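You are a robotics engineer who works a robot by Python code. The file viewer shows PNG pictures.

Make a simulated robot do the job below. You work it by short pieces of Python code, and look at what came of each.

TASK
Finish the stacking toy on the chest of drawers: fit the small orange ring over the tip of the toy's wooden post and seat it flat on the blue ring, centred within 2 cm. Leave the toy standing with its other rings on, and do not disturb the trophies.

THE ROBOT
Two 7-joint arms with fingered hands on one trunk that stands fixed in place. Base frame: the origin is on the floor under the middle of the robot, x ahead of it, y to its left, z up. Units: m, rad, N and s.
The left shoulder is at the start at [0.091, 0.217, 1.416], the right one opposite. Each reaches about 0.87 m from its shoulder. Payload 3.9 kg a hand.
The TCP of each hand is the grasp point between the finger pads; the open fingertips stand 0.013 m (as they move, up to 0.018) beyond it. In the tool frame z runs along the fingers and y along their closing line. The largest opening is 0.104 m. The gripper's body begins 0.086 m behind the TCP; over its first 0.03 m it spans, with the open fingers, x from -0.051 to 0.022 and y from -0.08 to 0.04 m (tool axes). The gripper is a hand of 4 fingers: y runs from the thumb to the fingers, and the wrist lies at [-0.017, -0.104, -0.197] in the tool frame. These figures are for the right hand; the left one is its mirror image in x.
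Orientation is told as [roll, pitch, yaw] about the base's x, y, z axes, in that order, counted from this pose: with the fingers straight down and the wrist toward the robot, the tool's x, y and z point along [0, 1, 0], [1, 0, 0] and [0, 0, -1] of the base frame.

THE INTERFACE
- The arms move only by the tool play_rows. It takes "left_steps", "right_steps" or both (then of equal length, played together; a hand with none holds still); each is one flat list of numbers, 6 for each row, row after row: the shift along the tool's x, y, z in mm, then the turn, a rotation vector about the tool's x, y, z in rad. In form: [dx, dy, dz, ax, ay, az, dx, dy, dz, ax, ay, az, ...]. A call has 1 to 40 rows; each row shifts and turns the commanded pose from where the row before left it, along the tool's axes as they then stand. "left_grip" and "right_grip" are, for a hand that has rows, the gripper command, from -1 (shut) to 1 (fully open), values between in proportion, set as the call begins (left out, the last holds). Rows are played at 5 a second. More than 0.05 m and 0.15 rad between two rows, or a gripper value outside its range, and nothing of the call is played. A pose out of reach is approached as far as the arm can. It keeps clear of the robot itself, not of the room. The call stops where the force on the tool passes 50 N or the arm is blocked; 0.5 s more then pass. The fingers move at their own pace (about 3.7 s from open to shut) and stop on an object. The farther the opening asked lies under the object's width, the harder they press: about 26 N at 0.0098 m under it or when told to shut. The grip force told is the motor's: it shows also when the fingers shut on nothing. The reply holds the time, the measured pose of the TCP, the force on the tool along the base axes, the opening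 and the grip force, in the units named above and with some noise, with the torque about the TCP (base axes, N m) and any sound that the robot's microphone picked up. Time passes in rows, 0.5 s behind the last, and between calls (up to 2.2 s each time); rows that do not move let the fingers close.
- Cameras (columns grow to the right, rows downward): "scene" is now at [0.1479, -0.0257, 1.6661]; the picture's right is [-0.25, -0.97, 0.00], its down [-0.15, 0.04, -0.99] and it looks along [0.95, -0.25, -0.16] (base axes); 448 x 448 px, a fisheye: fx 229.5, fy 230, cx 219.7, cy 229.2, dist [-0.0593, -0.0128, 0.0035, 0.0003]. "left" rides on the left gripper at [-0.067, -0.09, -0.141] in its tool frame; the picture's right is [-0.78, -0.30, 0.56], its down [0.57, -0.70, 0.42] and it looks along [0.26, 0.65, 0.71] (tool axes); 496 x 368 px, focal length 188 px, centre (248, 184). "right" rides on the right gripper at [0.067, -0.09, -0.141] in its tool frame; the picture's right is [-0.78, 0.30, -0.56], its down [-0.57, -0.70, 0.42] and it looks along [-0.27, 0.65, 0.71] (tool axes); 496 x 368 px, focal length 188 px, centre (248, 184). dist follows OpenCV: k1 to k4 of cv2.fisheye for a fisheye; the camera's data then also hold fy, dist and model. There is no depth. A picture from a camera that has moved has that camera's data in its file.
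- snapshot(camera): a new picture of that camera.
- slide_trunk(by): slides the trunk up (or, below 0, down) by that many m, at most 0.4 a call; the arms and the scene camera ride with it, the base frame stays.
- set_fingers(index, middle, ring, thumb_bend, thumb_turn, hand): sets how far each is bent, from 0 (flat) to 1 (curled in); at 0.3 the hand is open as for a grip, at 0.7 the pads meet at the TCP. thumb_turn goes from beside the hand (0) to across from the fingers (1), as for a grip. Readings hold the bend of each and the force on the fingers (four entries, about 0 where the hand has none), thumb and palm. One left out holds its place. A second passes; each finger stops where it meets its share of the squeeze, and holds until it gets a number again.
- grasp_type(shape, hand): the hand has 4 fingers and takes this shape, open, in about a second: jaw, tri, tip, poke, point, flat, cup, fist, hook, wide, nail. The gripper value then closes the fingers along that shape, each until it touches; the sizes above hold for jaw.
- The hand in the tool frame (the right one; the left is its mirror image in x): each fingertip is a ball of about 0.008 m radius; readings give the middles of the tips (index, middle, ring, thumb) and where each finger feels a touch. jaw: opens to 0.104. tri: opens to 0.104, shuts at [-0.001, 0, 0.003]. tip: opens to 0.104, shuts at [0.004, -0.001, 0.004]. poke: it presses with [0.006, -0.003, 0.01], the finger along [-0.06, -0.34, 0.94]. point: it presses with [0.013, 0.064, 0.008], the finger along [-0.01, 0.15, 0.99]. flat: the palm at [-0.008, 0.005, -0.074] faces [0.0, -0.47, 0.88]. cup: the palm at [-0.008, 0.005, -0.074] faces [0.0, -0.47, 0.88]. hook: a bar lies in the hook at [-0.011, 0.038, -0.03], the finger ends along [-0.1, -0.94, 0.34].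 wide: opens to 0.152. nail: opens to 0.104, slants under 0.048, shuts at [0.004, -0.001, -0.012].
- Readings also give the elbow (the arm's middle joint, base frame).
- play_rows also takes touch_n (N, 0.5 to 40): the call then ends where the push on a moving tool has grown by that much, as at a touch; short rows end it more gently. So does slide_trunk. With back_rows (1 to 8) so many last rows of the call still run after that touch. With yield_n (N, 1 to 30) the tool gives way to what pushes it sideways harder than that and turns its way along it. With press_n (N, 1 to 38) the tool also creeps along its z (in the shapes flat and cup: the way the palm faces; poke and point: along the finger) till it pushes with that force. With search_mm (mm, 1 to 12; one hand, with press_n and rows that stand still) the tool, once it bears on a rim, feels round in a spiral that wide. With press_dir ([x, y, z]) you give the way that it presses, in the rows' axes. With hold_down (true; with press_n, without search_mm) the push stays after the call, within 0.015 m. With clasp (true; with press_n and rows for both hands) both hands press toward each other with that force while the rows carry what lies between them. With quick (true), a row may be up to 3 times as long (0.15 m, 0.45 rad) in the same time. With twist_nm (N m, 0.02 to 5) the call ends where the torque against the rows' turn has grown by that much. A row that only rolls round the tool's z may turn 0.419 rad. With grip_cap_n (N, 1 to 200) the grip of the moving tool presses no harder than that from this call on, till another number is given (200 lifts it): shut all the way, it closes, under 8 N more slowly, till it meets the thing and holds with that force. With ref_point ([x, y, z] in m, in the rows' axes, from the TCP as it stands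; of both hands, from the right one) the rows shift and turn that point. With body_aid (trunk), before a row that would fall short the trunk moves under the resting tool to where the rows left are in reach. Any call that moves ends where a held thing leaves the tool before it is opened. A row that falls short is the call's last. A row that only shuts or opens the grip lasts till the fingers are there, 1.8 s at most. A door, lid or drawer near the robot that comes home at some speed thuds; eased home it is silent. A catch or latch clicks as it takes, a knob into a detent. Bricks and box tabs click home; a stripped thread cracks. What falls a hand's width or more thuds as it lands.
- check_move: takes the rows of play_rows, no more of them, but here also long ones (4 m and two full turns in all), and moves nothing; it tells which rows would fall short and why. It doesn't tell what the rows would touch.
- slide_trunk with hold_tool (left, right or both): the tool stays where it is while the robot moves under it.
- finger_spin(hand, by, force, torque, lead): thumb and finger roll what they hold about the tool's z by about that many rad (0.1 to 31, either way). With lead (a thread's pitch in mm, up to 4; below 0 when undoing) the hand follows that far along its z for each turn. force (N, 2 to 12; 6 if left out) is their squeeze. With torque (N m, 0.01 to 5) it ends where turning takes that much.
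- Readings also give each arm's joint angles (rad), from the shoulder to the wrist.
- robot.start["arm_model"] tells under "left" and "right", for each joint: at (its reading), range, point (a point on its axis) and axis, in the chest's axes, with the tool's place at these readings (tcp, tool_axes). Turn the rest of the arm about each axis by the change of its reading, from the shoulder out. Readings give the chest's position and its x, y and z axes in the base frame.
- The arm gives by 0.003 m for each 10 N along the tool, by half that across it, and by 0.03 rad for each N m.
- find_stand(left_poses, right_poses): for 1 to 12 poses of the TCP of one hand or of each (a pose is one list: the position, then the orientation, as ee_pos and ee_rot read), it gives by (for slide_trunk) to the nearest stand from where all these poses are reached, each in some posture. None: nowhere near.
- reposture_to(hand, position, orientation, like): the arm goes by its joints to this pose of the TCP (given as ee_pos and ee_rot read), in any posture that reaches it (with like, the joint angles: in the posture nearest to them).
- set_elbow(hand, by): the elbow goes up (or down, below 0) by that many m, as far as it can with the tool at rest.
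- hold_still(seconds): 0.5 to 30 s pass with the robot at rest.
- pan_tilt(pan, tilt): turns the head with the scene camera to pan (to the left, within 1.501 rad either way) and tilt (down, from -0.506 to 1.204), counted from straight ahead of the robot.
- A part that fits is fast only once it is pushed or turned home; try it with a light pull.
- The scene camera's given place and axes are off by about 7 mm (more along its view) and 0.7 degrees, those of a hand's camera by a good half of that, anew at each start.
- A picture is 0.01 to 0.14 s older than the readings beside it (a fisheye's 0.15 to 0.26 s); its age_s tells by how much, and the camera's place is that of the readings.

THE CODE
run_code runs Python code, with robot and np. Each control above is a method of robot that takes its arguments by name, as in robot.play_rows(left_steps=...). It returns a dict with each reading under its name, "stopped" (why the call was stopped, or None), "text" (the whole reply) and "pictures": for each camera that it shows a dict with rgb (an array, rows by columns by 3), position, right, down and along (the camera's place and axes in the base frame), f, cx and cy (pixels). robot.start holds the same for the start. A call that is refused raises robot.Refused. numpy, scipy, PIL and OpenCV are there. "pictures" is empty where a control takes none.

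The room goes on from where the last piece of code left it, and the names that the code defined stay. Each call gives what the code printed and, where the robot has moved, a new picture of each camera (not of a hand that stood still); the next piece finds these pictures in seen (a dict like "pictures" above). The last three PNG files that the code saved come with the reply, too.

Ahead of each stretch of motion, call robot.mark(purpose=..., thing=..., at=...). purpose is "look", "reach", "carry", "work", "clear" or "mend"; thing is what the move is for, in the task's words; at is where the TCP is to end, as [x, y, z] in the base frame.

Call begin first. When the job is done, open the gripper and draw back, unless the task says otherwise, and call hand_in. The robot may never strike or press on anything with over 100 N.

Request:
begin()

```text
The code runs in /workdir/runs/start0.
clock: 0.0
left_ee_pos: [0.5663, 0.2153, 1.5592]
left_ee_rot: [0.0, 0.001, 0.0]
left_force: [-0.4, 0.3, 0.0]
left_wrist_torque: [-0.01, -0.03, 0.0]
left_grip_width: 0.1039
left_finger_force: 0.1
left_shape: jaw
left_bend: [0.3, 0.3, 0.3, 0.3, 0.98]
left_finger forces: [0.0, 0.0, 0.0, 0.0, 0.1, 0.1]
left_fingertips: [[-0.0118, 0.0587, 0.0032], [0.0113, 0.0601, 0.0047], [0.0348, 0.0602, -0.0001], [-0.0001, -0.0599, 0.0013]]
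left_joint angles: [1.585, 1.164, -0.62, 1.71, 1.4, -1.88, 0.822]
left_elbow: [0.2904, 0.4096, 1.5032]
right_ee_pos: [0.5352, -0.1973, 1.5274]
right_ee_rot: [0.0, 0.001, 0.001]
right_force: [-0.2, -0.6, -0.4]
right_wrist_torque: [0.02, 0.0, -0.01]
right_grip_width: 0.1037
right_finger_force: 0.0
right_shape: jaw
right_bend: [0.3, 0.3, 0.3, 0.3, 0.98]
right_finger forces: [0.1, 0.0, 0.0, 0.0, 0.1, 0.0]
right_fingertips: [[0.0118, 0.0596, 0.0033], [-0.0102, 0.0603, 0.0041], [-0.0348, 0.0594, 0.0], [0.0001, -0.0605, 0.0014]]
right_joint angles: [1.639, 1.3, -0.74, 1.538, -1.677, 1.763, -2.546]
right_elbow: [0.2645, -0.4303, 1.5187]
trunk travel left (down, up): [-0.849, 0.091]
chest position: [0.0005, 0.0003, 1.3969]
chest axes: [[1.0, 0.0004, -0.0002], [-0.0004, 1.0, 0.0], [0.0002, 0.0, 1.0]]
head pan, tilt: [-0.258, 0.159]
at 0 s; pictures: scene, right, left
```

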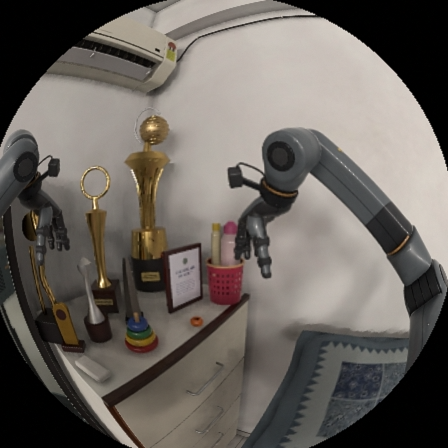

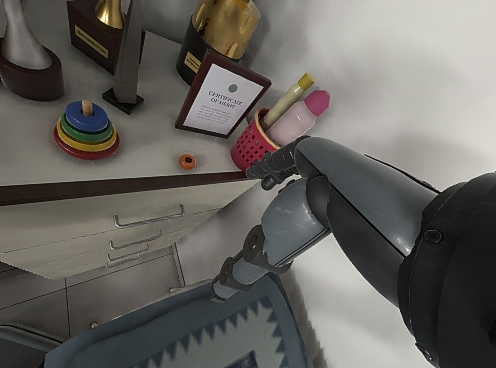

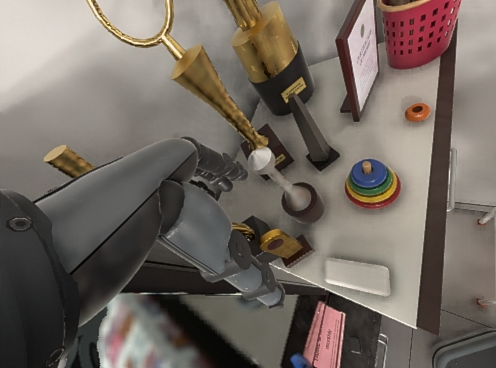

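```python
from PIL import Image
import cv2
P=robot.start["pictures"]
for k,v in P.items():
    print(k,{a:b for a,b in v.items() if a!='rgb'})
def up(im,box,s,name):
    x0,y0,x1,y1=box
    c=Image.fromarray(np.asarray(im).astype(np.uint8)).crop(box).resize(((x1-x0)*s,(y1-y0)*s),Image.BICUBIC)
    c.save(name)
up(P['scene']['rgb'],(90,270,230,380),7,'s.png')
up(P['right']['rgb'],(40,80,220,190),6,'r.png')
up(P['left']['rgb'],(320,85,460,225),7,'l.png')
print(robot.start.keys())
print(robot.start['arm_model'])
```

```text
scene {'position': array([ 0.1479, -0.0257,  1.6661]), 'right': array([-0.2545, -0.9671,  0.    ]), 'down': array([-0.1537,  0.0404, -0.9873]), 'along': array([ 0.9548, -0.2513, -0.1589]), 'f': 229.5, 'cx': 219.7, 'cy': 229.2, 'fy': 230.0, 'dist': array([-0.0593, -0.0128,  0.0035,  0.0003]), 'model': 'fisheye', 'age_s': 0.244}
right {'position': array([ 0.4459, -0.1285,  1.6673]), 'right': array([ 0.294 , -0.777 ,  0.5566]), 'down': array([-0.7011, -0.5711, -0.4271]), 'along': array([ 0.6497, -0.2647, -0.7125]), 'f': 188.5, 'cx': 248.0, 'cy': 184.0, 'age_s': 0.027}
left {'position': array([0.478 , 0.1476, 1.7001]), 'right': array([-0.2978, -0.7762, -0.5557]), 'down': array([-0.701 ,  0.5729, -0.4246]), 'along': array([ 0.6479,  0.2631, -0.7148]), 'f': 188.5, 'cx': 248.0, 'cy': 184.0, 'age_s': 0.042}
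dict_keys(['stopped', 'text', 'clock', 'left_ee_pos', 'left_ee_rot', 'left_force', 'left_wrist_torque', 'left_grip_width', 'left_finger_force', 'left_shape', 'left_bend', 'left_finger forces', 'left_fingertips', 'left_joint angles', 'left_elbow', 'right_ee_pos', 'right_ee_rot', 'right_force', 'right_wrist_torque', 'right_grip_width', 'right_finger_force', 'right_shape', 'right_bend', 'right_finger forces', 'right_fingertips', 'right_joint angles', 'right_elbow', 'trunk travel left (down, up)', 'chest position', 'chest axes', 'head pan, tilt', 'pictures', 'arm_model'])
{'left': {'at': [1.58563, 1.16466, -0.62012, 1.71007, 1.39993, -1.87902, 0.82153], 'range': [[-1.15192, 2.96706], [-0.40143, 2.56563], [-2.56563, 2.56563], [0.03491, 2.51327], [-2.86234, 2.86234], [-2.00713, 2.00713], [-3.00197, 3.00197]], 'point': [[0.0697, 0.1536, 0.0001], [0.0902, 0.2169, 0.02], [0.1465, 0.2797, 0.0403], [0.2906, 0.4084, 0.1077], [0.3482, 0.3512, 0.1865], [0.462, 0.2315, 0.3603], [0.4951, 0.2314, 0.3164]], 'axis': [[0.0001, -0.9553, -0.2955], [-0.015, -0.2955, 0.9552], [-0.6487, -0.7241, -0.2341], [0.6279, -0.3355, -0.7023], [-0.3357, 0.6973, -0.6333], [-0.5852, -0.6812, -0.4399], [-0.6015, 0.0008, 0.7989]], 'slides': [False, False, False, False, False, False, False], 'tcp': [0.5664, 0.2145, 0.1638], 'tool_axes': [[0.0004, 1.0, -0.0008], [1.0, -0.0004, -0.0004], [-0.0004, -0.0008, -1.0]]}, 'right': {'at': [1.63921, 1.30114, -0.74037, 1.53764, -1.67674, 1.76366, -2.54574], 'range': [[-1.15192, 2.96706], [-0.40143, 2.56563], [-2.56563, 2.56563], [0.03491, 2.51327], [-2.86234, 2.86234], [-2.00713, 2.00713], [-3.00197, 3.00197]], 'point': [[0.0697, -0.1535, 0.0001], [0.0902, -0.2165, 0.0211], [0.1369, -0.2854, 0.0457], [0.2612, -0.4288, 0.1221], [0.3349, -0.393, 0.2], [0.431, -0.2146, 0.3281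], [0.4641, -0.2146, 0.2842]], 'axis': [[-0.0001, -0.9553, 0.2955], [0.0686, -0.2948, -0.9531], [0.538, -0.7936, 0.2842], [-0.6665, -0.1941, 0.7198], [0.5336, 0.5501, 0.6424], [-0.4473, 0.8282, -0.3377], [0.6022, -0.0003, -0.7983]], 'slides': [False, False, False, False, False, False, False], 'tcp': [0.5356, -0.1978, 0.1316], 'tool_axes': [[0.0009, 1.0, 0.0003], [1.0, -0.0009, 0.0005], [0.0005, 0.0003, -1.0]]}}
at 0 s; pictures: s.png, r.png, l.png
```

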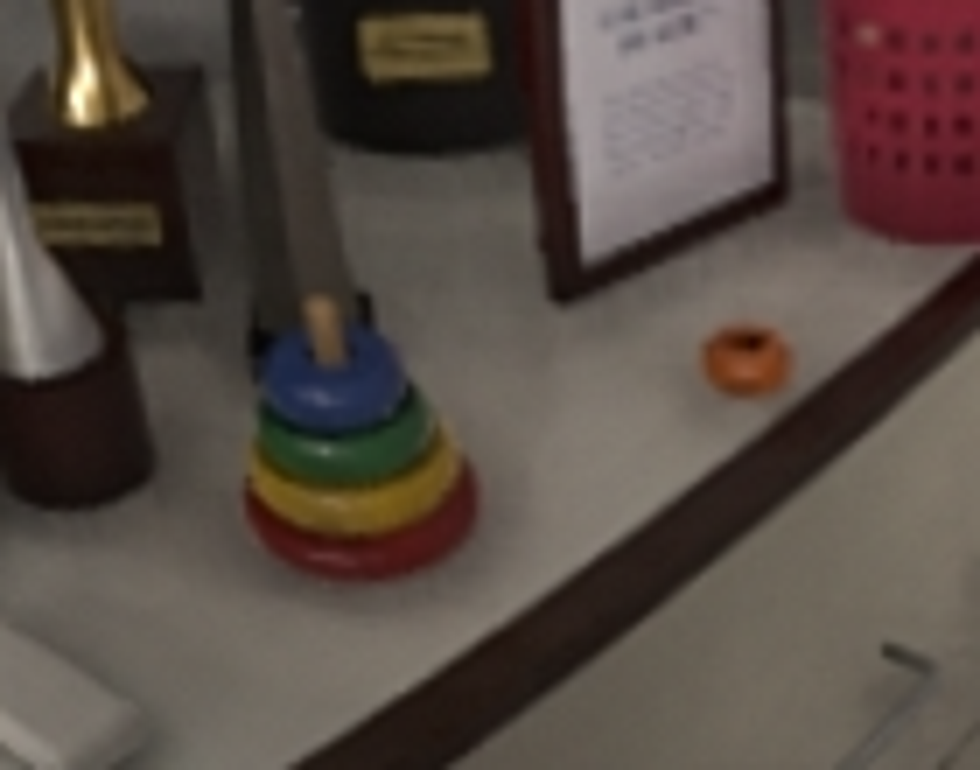

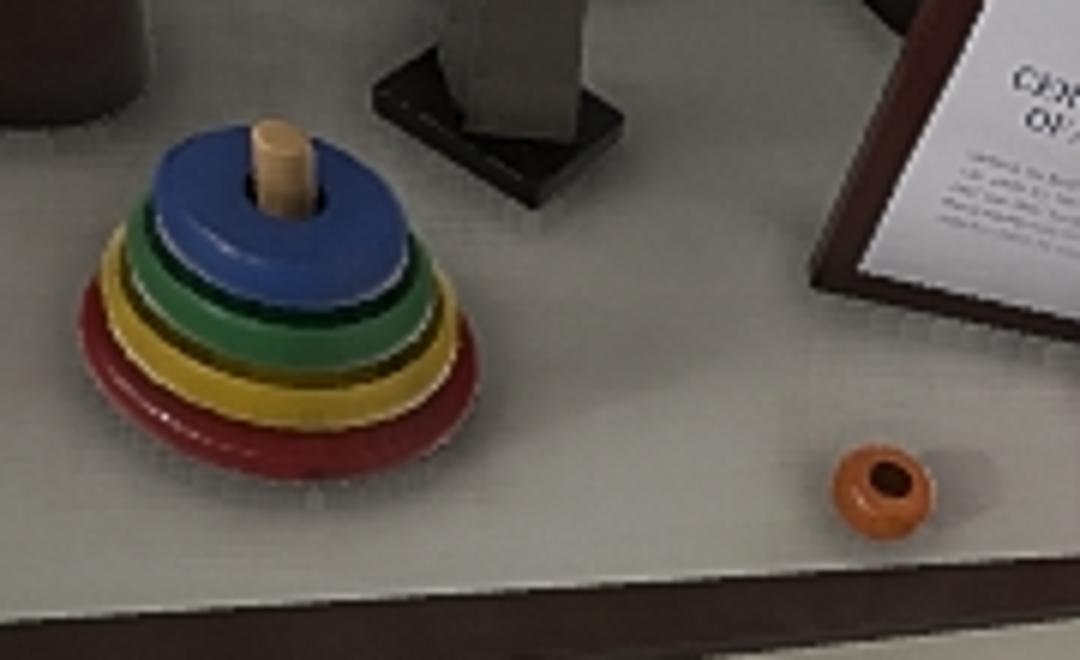

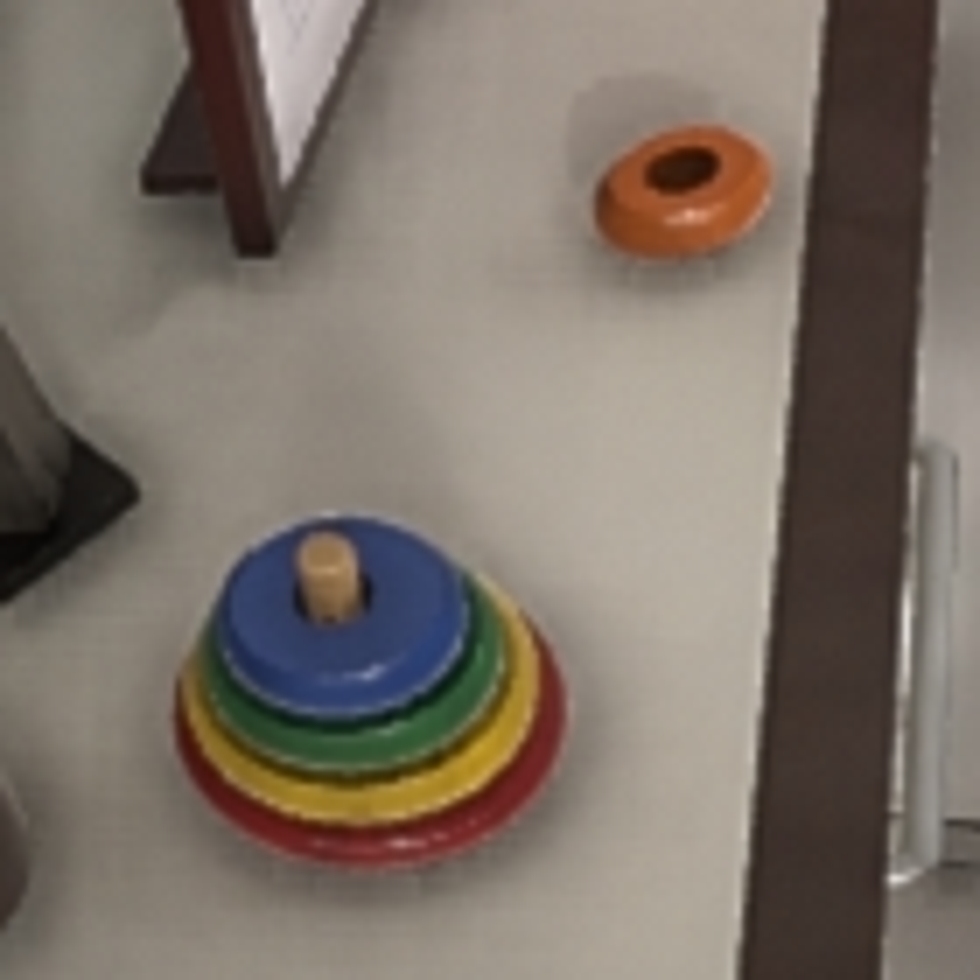

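```python
def ray(p,u,v):
    if p.get('model')=='fisheye':
        K=np.array([[p['f'],0,p['cx']],[0,p['fy'],p['cy']],[0,0,1.]])
        x,y=cv2.fisheye.undistortPoints(np.array([[[u-0.5,v-0.5]]],float),K,np.array(p['dist'],float))[0,0]
    else:
        x,y=(u-p['cx'])/p['f'],(v-p['cy'])/p['f']
    d=x*np.array(p['right'])+y*np.array(p['down'])+np.array(p['along'])
    return np.array(p['position']),d/np.linalg.norm(d)
def proj(p,X):
    X=np.atleast_2d(X)-np.array(p['position'])
    c=np.stack([X@p['right'],X@p['down'],X@p['along']],1)
    if p.get('model')=='fisheye':
        K=np.array([[p['f'],0,p['cx']],[0,p['fy'],p['cy']],[0,0,1.]])
        return cv2.fisheye.distortPoints((c[:,:2]/c[:,2:])[None],K,np.array(p['dist'],float))[0]+0.5
    return np.stack([c[:,0]/c[:,2]*p['f']+p['cx'],c[:,1]/c[:,2]*p['f']+p['cy']],1)
def tri(rs,w=None):
    A=np.zeros((3,3));b=np.zeros(3)
    for i,(o,d) in enumerate(rs):
        M=(np.eye(3)-np.outer(d,d))*(1 if w is None else w[i]);A+=M;b+=M@o
    X=np.linalg.solve(A,b)
    return X,[round(float(np.linalg.norm(np.cross(X-o,d))),4) for o,d in rs]
def onz(r,z):
    o,d=r;return o+d*(z-o[2])/d[2]
np.set_printoptions(precision=4,suppress=True)
L,R,S=P['left'],P['right'],P['scene']
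rr=[ray(L,417.57,109.3),ray(R,188.2,159.7),ray(S,196.9,318.9)]
pp=[ray(L,366.6,163.6),ray(R,86.5,102.8),ray(S,135.7,312.9)]
print('ring',tri(rr),tri(rr[:2]))
print('post',tri(pp),tri(pp[:2]))
print('blue hole',tri([ray(L,320+333/7,85+597/7),ray(R,40+287/6,80+194/6),ray(S,90+331/7,270+355/7)]))
print('frame corner',tri([ray(L,320+272/7,85+257/7),ray(R,40+815/6,80+290/6),ray(S,90+565/7,270+305/7)]))
for k in P: up(P[k]['rgb'],(0,0,P[k]['rgb'].shape[1],P[k]['rgb'].shape[0]),3,k+'.png')
```

```text
ring (array([ 0.7272, -0.105 ,  1.3055]), [0.0025, 0.0008, 0.0032]) (array([ 0.7284, -0.1042,  1.3025]), [0.0004, 0.0004])
post (array([0.6453, 0.0566, 1.3839]), [0.0017, 0.0025, 0.0027]) (array([0.6469, 0.0571, 1.379 ]), [0.0002, 0.0002])
blue hole (array([0.6465, 0.057 , 1.3605]), [0.0021, 0.0015, 0.0021])
frame corner (array([ 0.8027, -0.0313,  1.2867]), [0.0031, 0.0021, 0.0037])
at 0 s; pictures: scene.png, right.png, left.png
```

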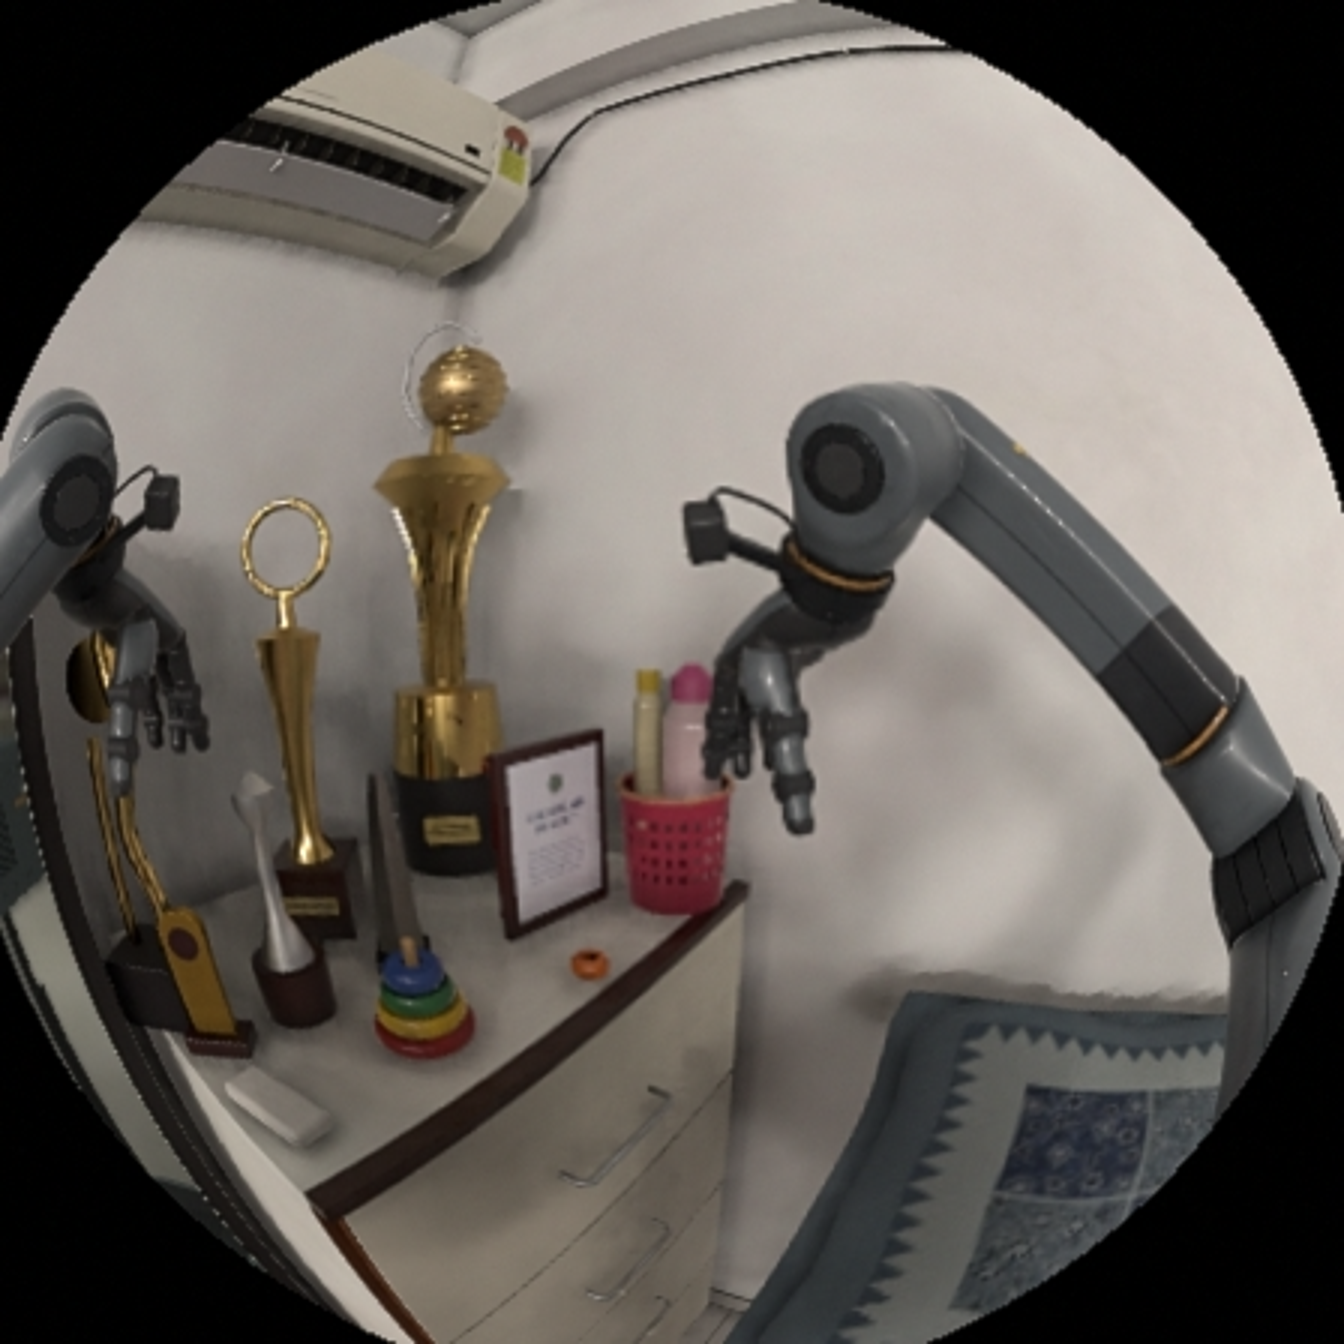

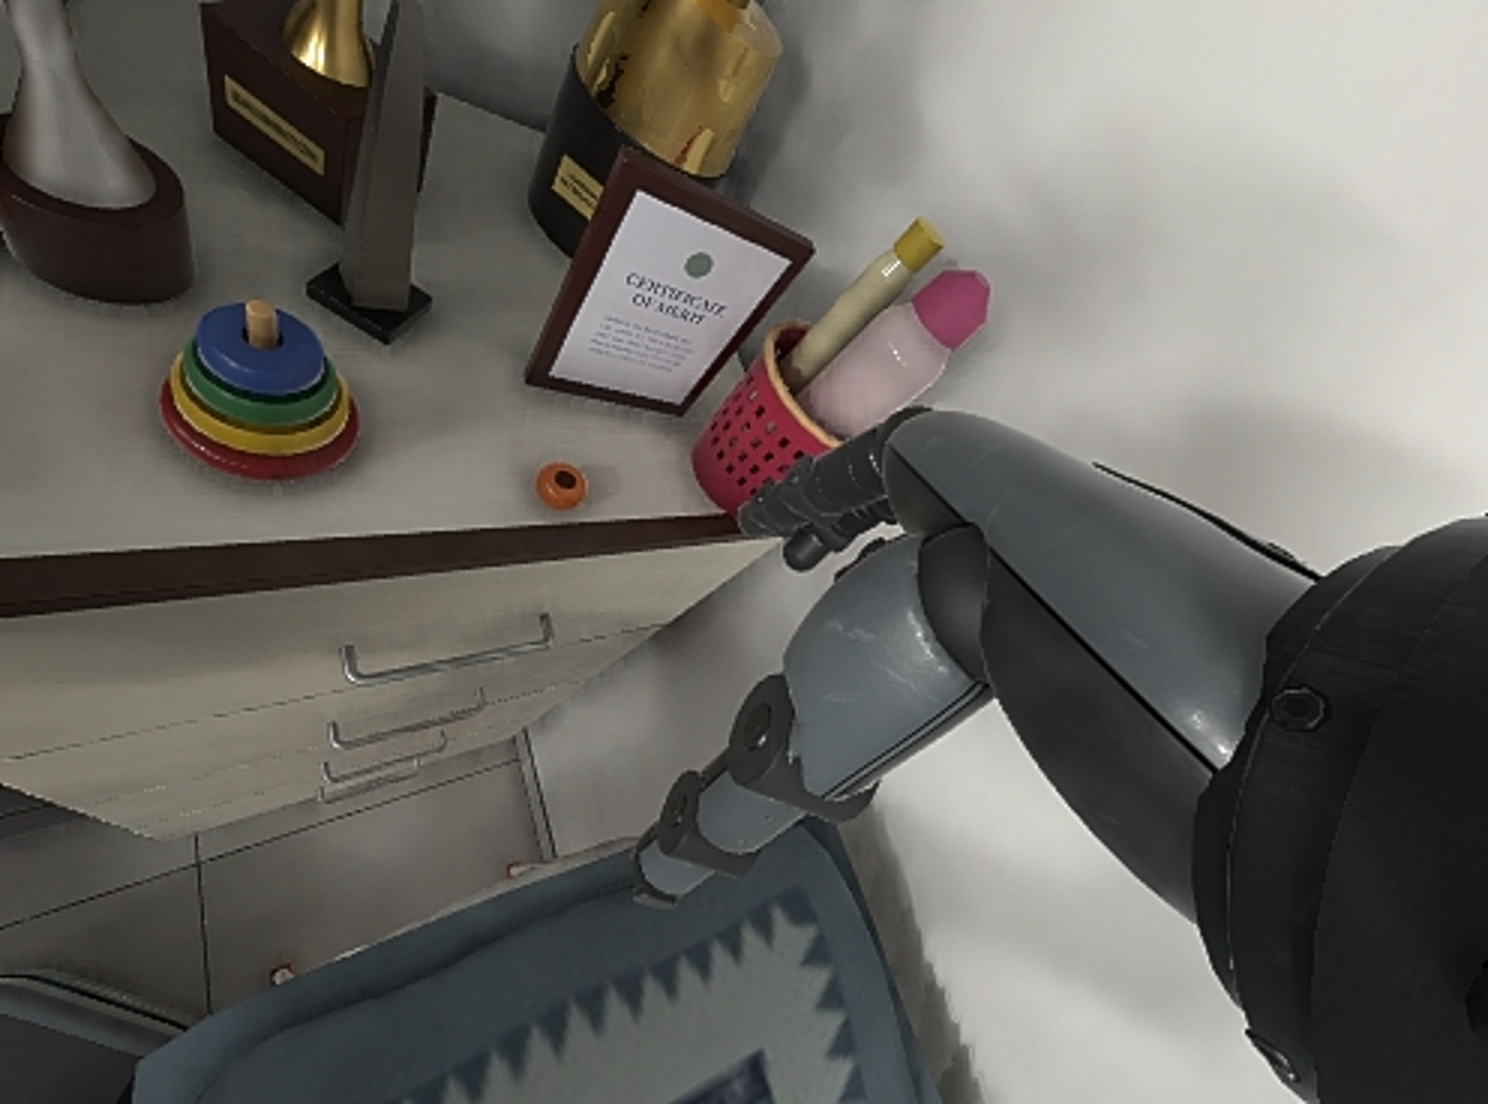

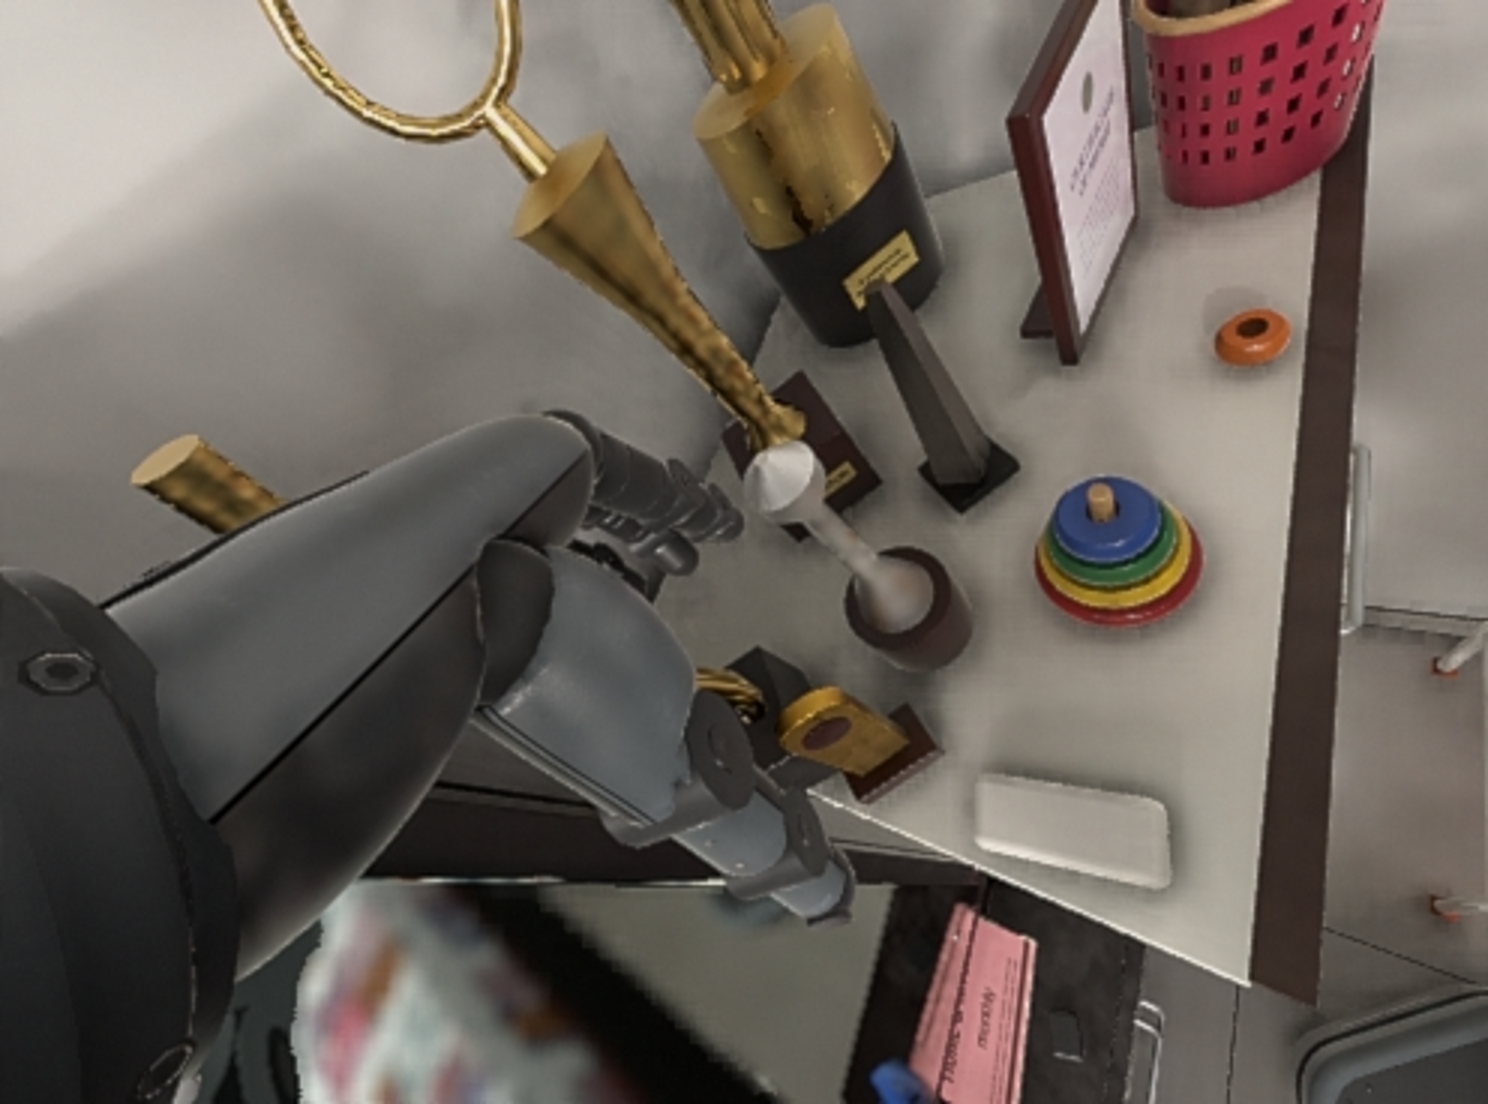

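```python
def T3(l=None,r=None,s=None):
    rs=[]
    if l: rs.append(ray(L,l[0]/3,l[1]/3))
    if r: rs.append(ray(R,r[0]/3,r[1]/3))
    if s: rs.append(ray(S,s[0]/3,s[1]/3))
    return tri(rs)
print('frame TL',T3((1030,115),(625,148),(497,757)))
print('frame TR',T3(None,(815,247),(604,730)))
print('frame BR',T3((1138,215),(683,415),(608,893)))
print('frame BL',T3((1077,365),(527,385),None))
print('obelisk top',T3((878,288),None,(377,775)))
print('obelisk base front',T3((1019,466),(388,343),None))
print('obelisk base left',T3((962,513),(307,293),None))
print('silver top',T3((770,475),None,(252,775)))
print('pink cap',T3(None,(965,285),(692,668)))
print('yellow cap',T3(None,(928,228),(650,672)))
zt=1.283
for nm,(u,v) in dict(b1=(1165,195),b2=(1210,208),b3=(1270,195),b4=(1320,165),e1=(1318,200),e2=(1250,985),e3=(1365,200),e4=(1318,1003),redL=(1035,560),redR=(1203,555),redB=(1120,627)).items():
    print(nm,onz(ray(L,u/3,v/3),zt))
# ring size
for z,(a,b) in [(1.293,((595,210),(773,175))),(1.3025,((645,178),(721,162)))]:
    A=onz(ray(L,320+a[0]/7,85+a[1]/7),z);B=onz(ray(L,320+b[0]/7,85+b[1]/7),z);print(A,B,np.linalg.norm(A-B))
A=onz(ray(L,320+297/7,85+560/7),1.376);B=onz(ray(L,320+357/7,85+553/7),1.376);print('post',np.linalg.norm(A-B))
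A=onz(ray(L,320+218/7,85+620/7),1.35);B=onz(ray(L,320+470/7,85+610/7),1.35);print('blue',np.linalg.norm(A-B))
```

```text
frame TL (array([ 0.7982, -0.0302,  1.4967]), [0.0028, 0.0013, 0.0031])
frame TR (array([ 0.8625, -0.1502,  1.5056]), [0.0006, 0.0006])
frame BR (array([ 0.8906, -0.1529,  1.2927]), [0.0028, 0.0024, 0.0043])
frame BL (array([ 0.8057, -0.0308,  1.2805]), [0.0001, 0.0001])
obelisk top (array([0.7713, 0.0855, 1.4913]), [0.0016, 0.0016])
obelisk base front (array([0.7537, 0.0564, 1.2831]), [0.0004, 0.0004])
obelisk base left (array([0.7463, 0.1127, 1.2849]), [0.0001, 0.0001])
silver top (array([0.6725, 0.1832, 1.5209]), [0.0044, 0.0044])
pink cap (array([ 0.754 , -0.2139,  1.5843]), [0.0015, 0.0015])
yellow cap (array([ 0.8252, -0.1921,  1.572 ]), [0.0008, 0.0008])
b1 [ 0.8991 -0.1803  1.283 ]
b2 [ 0.8561 -0.1831  1.283 ]
b3 [ 0.8301 -0.2076  1.283 ]
b4 [ 0.8252 -0.2397  1.283 ]
e1 [ 0.7995 -0.2147  1.283 ]
e2 [0.4359 0.1496 1.283 ]
e3 [ 0.7757 -0.2243  1.283 ]
e4 [0.423  0.1301 1.283 ]
redL [0.6788 0.0945 1.283 ]
redR [0.6217 0.0177 1.283 ]
redB [0.6085 0.0829 1.283 ]
[ 0.7394 -0.0886  1.293 ] [ 0.716  -0.1197  1.293 ] 0.038932122831065986
[ 0.7329 -0.0974  1.3025] [ 0.7232 -0.1105  1.3025] 0.016360055422440376
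post 0.0122770968101908
blue 0.05405561810456214
at 0 s; pictures: none, as the robot has not moved
```

```python
from scipy.spatial.transform import Rotation as Rot, Slerp
R0=np.array([[0,1,0],[1,0,0],[0,0,-1.]]).T
def RM(rpy): return Rot.from_euler('xyz',rpy).as_matrix()@R0
def rows_from(poses):
    out=[]
    for (p0,r0),(p1,r1) in zip(poses[:-1],poses[1:]):
        out+=list(r0.T@(p1-p0)*1000)+list(Rot.from_matrix(r0.T@r1).as_rotvec())
    return [float(x) for x in out]
def bez(ctrl,t):
    c=[np.array(x,float) for x in ctrl]
    while len(c)>1: c=[a*(1-t)+b*t for a,b in zip(c[:-1],c[1:])]
    return c[0]
def path(ctrl,Ra,Rb,n):
    sl=Slerp([0,1],Rot.from_matrix([Ra,Rb]))
    tt=np.linspace(0,1,400);pts=np.array([bez(ctrl,t) for t in tt])
    s=np.r_[0,np.cumsum(np.linalg.norm(np.diff(pts,axis=0),axis=1))];s/=s[-1]
    out=[]
    for i in range(n+1):
        u=i/n;u=3*u*u-2*u**3
        out.append((bez(ctrl,np.interp(u,s,tt)),sl(min(u,1)).as_matrix()))
    return out
p0=np.array(robot.start['right_ee_pos']);Rs=RM(robot.start['right_ee_rot'])
for y1,y2 in [(0.35,0.7),(0.6,0.6)]:
    ps=[(p0,Rs),(np.array([0.728,-0.104,1.355]),RM([0,0,y1])),(np.array([0.728,-0.104,1.30]),RM([0,0,y1])),(np.array([0.72,-0.09,1.42]),RM([0,0,y1])),(np.array([0.646,0.057,1.42]),RM([0,0,y2])),(np.array([0.646,0.057,1.375]),RM([0,0,y2]))]
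    print(robot.check_move(right_steps=rows_from(ps))['text'])
def avg(cam,n=4):
    ps=[robot.snapshot(camera=cam) for i in range(n)]
    q=[p['pictures'][cam] for p in ps]
    o=dict(q[-1]);o['rgb']=np.mean([np.asarray(x['rgb'],float) for x in q],0)
    for k in ['position','right','down','along']: o[k]=np.mean([x[k] for x in q],0)
    return o,ps[-1]
R_0,r=avg('right');print(r['text']);L_0,_=avg('left');S_0,_=avg('scene')
print({a:b for a,b in R_0.items() if a!='rgb'})
up(R_0['rgb'],(40,80,220,190),6,'r.png')
```

```text
right hand would fall short: row 3, 4, 5 (row 3: joint 7 at its end (1 is at the shoulder); short by 0.041 m and 0.0 rad; another posture of the arm reaches the last pose; with body_aid the robot looks for a place from which the rows are in reach)
right fingertips at the last pose, as now bent (base frame): [[0.685, 0.103, 1.372], [0.7, 0.086, 1.371], [0.715, 0.067, 1.375], [0.601, 0.018, 1.374]]
right hand would fall short: row 1, 2, 3, 4 (row 1: joint 7 at its end (1 is at the shoulder); short by 0.089 m and 0.192 rad; another posture of the arm reaches the last pose; with body_aid the robot looks for a place from which the rows are in reach)
right fingertips at the last pose, as now bent (base frame): [[0.689, 0.099, 1.372], [0.703, 0.081, 1.371], [0.716, 0.061, 1.375], [0.598, 0.023, 1.374]]
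taken
{'position': array([ 0.4459, -0.1285,  1.6673]), 'right': array([ 0.294 , -0.777 ,  0.5566]), 'down': array([-0.7011, -0.5711, -0.4271]), 'along': array([ 0.6497, -0.2647, -0.7125]), 'f': 188.5, 'cx': 248.0, 'cy': 184.0, 'age_s': 0.027}
at 0 s; pictures: scene, r.png
```

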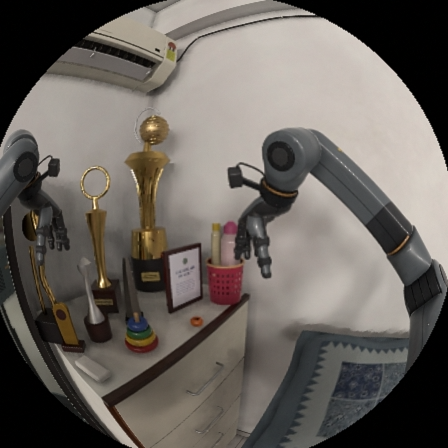

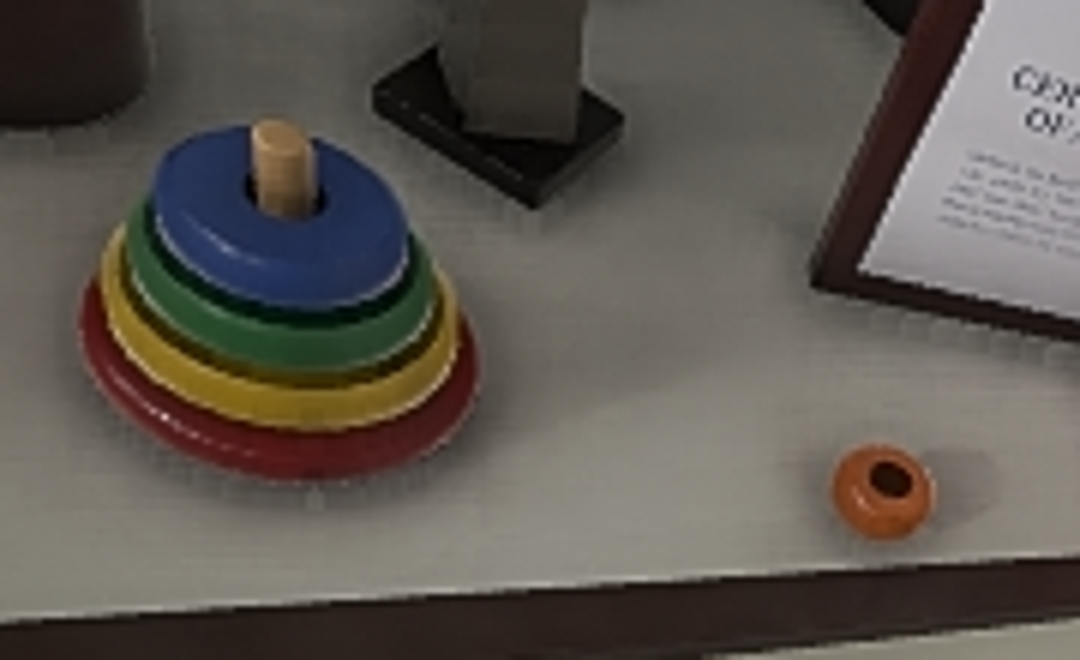

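```python
AM=robot.start['arm_model']['right']
def fk(q,chest=np.array([0.0005,0.0003,1.3969]),AM=AM):
    Rm=np.eye(3);t=np.zeros(3);pts=[]
    for i in range(7):
        p=np.array(AM['point'][i]);a=np.array(AM['axis'][i]);a/=np.linalg.norm(a)
        pts.append(Rm@p+t+chest)
        Ri=Rot.from_rotvec(a*(q[i]-AM['at'][i])).as_matrix()
        t=Rm@(p-Ri@p)+t;Rm=Rm@Ri
    return Rm@np.array(AM['tcp'])+t+chest,Rm@np.array(AM['tool_axes']).T,np.array(pts)
from scipy.optimize import least_squares
def ik(p,Rr,q0):
    def f(q):
        a,b,_=fk(q);return np.r_[(a-p)*10,Rot.from_matrix(b@Rr.T).as_rotvec()*2,(q-q0)*0.01]
    return least_squares(f,q0).x
for y1,y2 in [(0,0),(0.0,0.3),(0.15,0.45),(0.2,0.55),(-0.2,0.1)]:
    ps=[(p0,Rs),(np.array([0.728,-0.104,1.355]),RM([0,0,y1])),(np.array([0.728,-0.104,1.30]),RM([0,0,y1])),(np.array([0.71,-0.07,1.41]),RM([0,0,y1])),(np.array([0.646,0.057,1.42]),RM([0,0,y2])),(np.array([0.646,0.057,1.375]),RM([0,0,y2])),(np.array([0.646,0.057,1.45]),RM([0,0,y2]))]
    print(y1,y2,robot.check_move(right_steps=rows_from(ps))['text'])
    q=np.array(AM['at'])
    for p,Rr in ps[1:]:
        q=ik(p,Rr,q);print('  ',q,fk(q)[2][3])
```

```text
0 0 every row is in reach
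right fingertips at the last pose, as now bent (base frame): [[0.706, 0.068, 1.447], [0.707, 0.045, 1.446], [0.706, 0.021, 1.45], [0.587, 0.056, 1.449]]
   [ 1.5507  0.7756 -0.9705  1.0121 -1.974   1.3508 -2.6046] [ 0.3594 -0.319   1.4598]
   [ 1.4618  0.7861 -0.9978  1.0814 -2.0053  1.2763 -2.5511] [ 0.3582 -0.329   1.4354]
   [ 1.6648  0.7247 -0.9594  0.976  -1.9654  1.4506 -2.5764] [ 0.3614 -0.296   1.4879]
   [ 1.7805  0.5332 -0.992   1.0385 -1.9992  1.56   -2.3154] [ 0.3677 -0.2336  1.5057]
   [ 1.7045  0.5507 -1.0216  1.1284 -2.0257  1.5145 -2.2545] [ 0.3724 -0.245   1.4844]
   [ 1.8356  0.5153 -0.9746  0.963  -1.986   1.5872 -2.3614] [ 0.3634 -0.224   1.5203]
0.0 0.3 every row is in reach
right fingertips at the last pose, as now bent (base frame): [[0.7, 0.085, 1.447], [0.708, 0.063, 1.446], [0.714, 0.04, 1.45], [0.59, 0.039, 1.449]]
   [ 1.5507  0.7756 -0.9705  1.0121 -1.974   1.3508 -2.6046] [ 0.3594 -0.319   1.4598]
   [ 1.4618  0.7861 -0.9978  1.0814 -2.0053  1.2763 -2.5511] [ 0.3582 -0.329   1.4354]
   [ 1.6648  0.7247 -0.9594  0.976  -1.9654  1.4506 -2.5764] [ 0.3614 -0.296   1.4879]
   [ 1.713   0.5771 -0.9334  1.0622 -1.9     1.4492 -2.6196] [ 0.3699 -0.2522  1.4913]
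   [ 1.6345  0.5958 -0.9616  1.1505 -1.9299  1.3955 -2.5688] [ 0.3728 -0.264   1.4694]
   [ 1.7698  0.5589 -0.9169  0.9883 -1.8842  1.4826 -2.6587] [ 0.3667 -0.2423  1.5066]
0.15 0.45 every row is in reach
right fingertips at the last pose, as now bent (base frame): [[0.695, 0.093, 1.447], [0.706, 0.072, 1.446], [0.716, 0.05, 1.45], [0.593, 0.03, 1.449]]
   [ 1.5217  0.7862 -0.939   0.9986 -1.9033  1.3053 -2.7829] [ 0.3582 -0.3243  1.4536]
   [ 1.4305  0.7969 -0.9643  1.0678 -1.9328  1.2262 -2.7376] [ 0.3562 -0.3346  1.4288]
   [ 1.6367  0.7395 -0.9316  0.9699 -1.8987  1.4031 -2.7415] [ 0.3608 -0.3025  1.482 ]
   [ 1.6858  0.5862 -0.9099  1.0483 -1.8333  1.4062 -2.7888] [ 0.3707 -0.2573  1.4849]
   [ 1.6053  0.6054 -0.9366  1.1367 -1.8631  1.3487 -2.744 ] [ 0.373  -0.2695  1.4625]
   [ 1.7441  0.5676 -0.8945  0.9741 -1.8172  1.4424 -2.8242] [ 0.368  -0.2472  1.5005]
0.2 0.55 every row is in reach
right fingertips at the last pose, as now bent (base frame): [[0.691, 0.097, 1.447], [0.704, 0.078, 1.446], [0.716, 0.057, 1.45], [0.596, 0.025, 1.449]]
   [ 1.5125  0.7869 -0.9277  0.9901 -1.8787  1.2937 -2.8453] [ 0.358  -0.3254  1.4515]
   [ 1.4204  0.7977 -0.9521  1.0594 -1.9072  1.2134 -2.8031] [ 0.3558 -0.3357  1.4265]
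   [ 1.6278  0.7419 -0.9217  0.9639 -1.8756  1.3903 -2.7994] [ 0.3608 -0.304   1.4799]
   [ 1.6679  0.5849 -0.8898  1.0299 -1.7897  1.3878 -2.9078] [ 0.3715 -0.2588  1.4802]
   [ 1.5855  0.6044 -0.9151  1.1188 -1.8186  1.3283 -2.8675] [ 0.3734 -0.2712  1.4572]
   [ 1.7278  0.5661 -0.8753  0.9551 -1.7739  1.4254 -2.9406] [ 0.369  -0.2485  1.4963]
-0.2 0.1 every row is in reach
right fingertips at the last pose, as now bent (base frame): [[0.705, 0.074, 1.447], [0.708, 0.051, 1.446], [0.709, 0.027, 1.45], [0.588, 0.05, 1.449]]
   [ 1.5916  0.7439 -1.008   1.0015 -2.0569  1.4302 -2.3899] [ 0.3623 -0.307   1.4676]
   [ 1.5044  0.7538 -1.0367  1.0718 -2.087   1.3625 -2.3281] [ 0.3623 -0.3169  1.4433]
   [ 1.7046  0.6881 -0.993   0.9554 -2.0446  1.5293 -2.3775] [ 0.363  -0.2826  1.4955]
   [ 1.7519  0.5488 -0.9616  1.0547 -1.98    1.5249 -2.4132] [ 0.369  -0.2407  1.4995]
   [ 1.6748  0.5666 -0.991   1.1438 -2.0079  1.477  -2.3557] [ 0.3729 -0.2522  1.4779]
   [ 1.8077  0.531  -0.9443  0.98   -1.9659  1.554  -2.4568] [ 0.3651 -0.2311  1.5145]
at 0 s; pictures: scene
```

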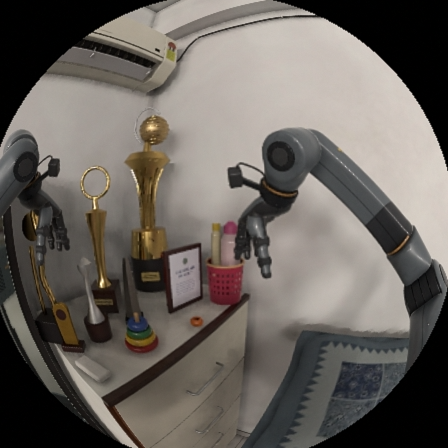

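```python
robot.mark(purpose="reach",thing="small orange ring",at=[0.728,-0.104,1.30])
r=robot.grasp_type(shape='tri',hand='right')
def show(r):
    print('stopped:',r['stopped'])
    print('\n'.join(l for l in r['text'].split('\n') if not l.startswith('left_')))
show(r)
p0=np.array(r['right_ee_pos']);Rs=RM(r['right_ee_rot'])
cmd=(np.array([0.727,-0.104,1.345]),RM([0,0,0.1]))
ps=path([p0,[0.70,-0.115,1.46],cmd[0]],Rs,cmd[1],14)
r=robot.play_rows(right_steps=rows_from(ps),right_grip=0.2)
show(r)
R_1,_=avg('right',1);L_1,_=avg('left',1);S_1,_=avg('scene',1);r1=r
up(R_1['rgb'],(130,130,330,310),5,'r.png')
up(L_1['rgb'],(320,20,496,225),5,'l.png')
```

```text
stopped: None
clock: 0.9
right_ee_pos: [0.535, -0.1976, 1.5274]
right_ee_rot: [0.0, 0.001, -0.001]
right_force: [-0.4, -0.3, -0.8]
right_wrist_torque: [0.03, 0.02, -0.01]
right_grip_width: 0.1037
right_finger_force: 0.0
right_shape: tri
right_bend: [0.3, 0.3, 0.93, 0.3, 0.98]
right_finger forces: [0.1, 0.1, 0.0, 0.0, 0.0, 0.0]
right_fingertips: [[0.0118, 0.0596, 0.0033], [-0.0102, 0.0603, 0.0041], [-0.0307, -0.0067, -0.0516], [0.0001, -0.0605, 0.0014]]
right_joint angles: [1.639, 1.3, -0.74, 1.538, -1.677, 1.765, -2.546]
right_elbow: [0.2628, -0.4302, 1.5179]
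trunk travel left (down, up): [-0.849, 0.091]
chest position: [0.0004, 0.0003, 1.3969]
chest axes: [[1.0, -0.0001, -0.0001], [0.0001, 1.0, 0.0], [0.0001, 0.0, 1.0]]
head pan, tilt: [-0.258, 0.159]
stopped: None
clock: 4.2
right_ee_pos: [0.7291, -0.1038, 1.3447]
right_ee_rot: [-0.002, -0.003, 0.096]
right_force: [-1.2, -0.3, 0.4]
right_wrist_torque: [-0.02, -0.02, 0.0]
right_grip_width: 0.0627
right_finger_force: 0.1
right_shape: tri
right_bend: [0.46, 0.46, 0.95, 0.46, 0.99]
right_finger forces: [0.1, 0.0, 0.1, 0.1, 0.0, 0.0]
right_fingertips: [[0.0093, 0.0388, 0.0034], [-0.0113, 0.0394, 0.0039], [-0.0303, -0.0071, -0.0543], [0.0001, -0.0399, 0.0031]]
right_joint angles: [1.522, 0.791, -0.969, 1.021, -1.925, 1.3, -2.705]
right_elbow: [0.3602, -0.3252, 1.4521]
right joints allow a turn about the tool's z of: [1.222, -0.175]
trunk travel left (down, up): [-0.849, 0.091]
chest position: [0.0005, 0.0003, 1.3969]
chest axes: [[1.0, 0.0, -0.0002], [0.0, 1.0, 0.0], [0.0002, 0.0, 1.0]]
head pan, tilt: [-0.258, 0.159]
at 4 s; pictures: scene, right, r.png, l.png
```

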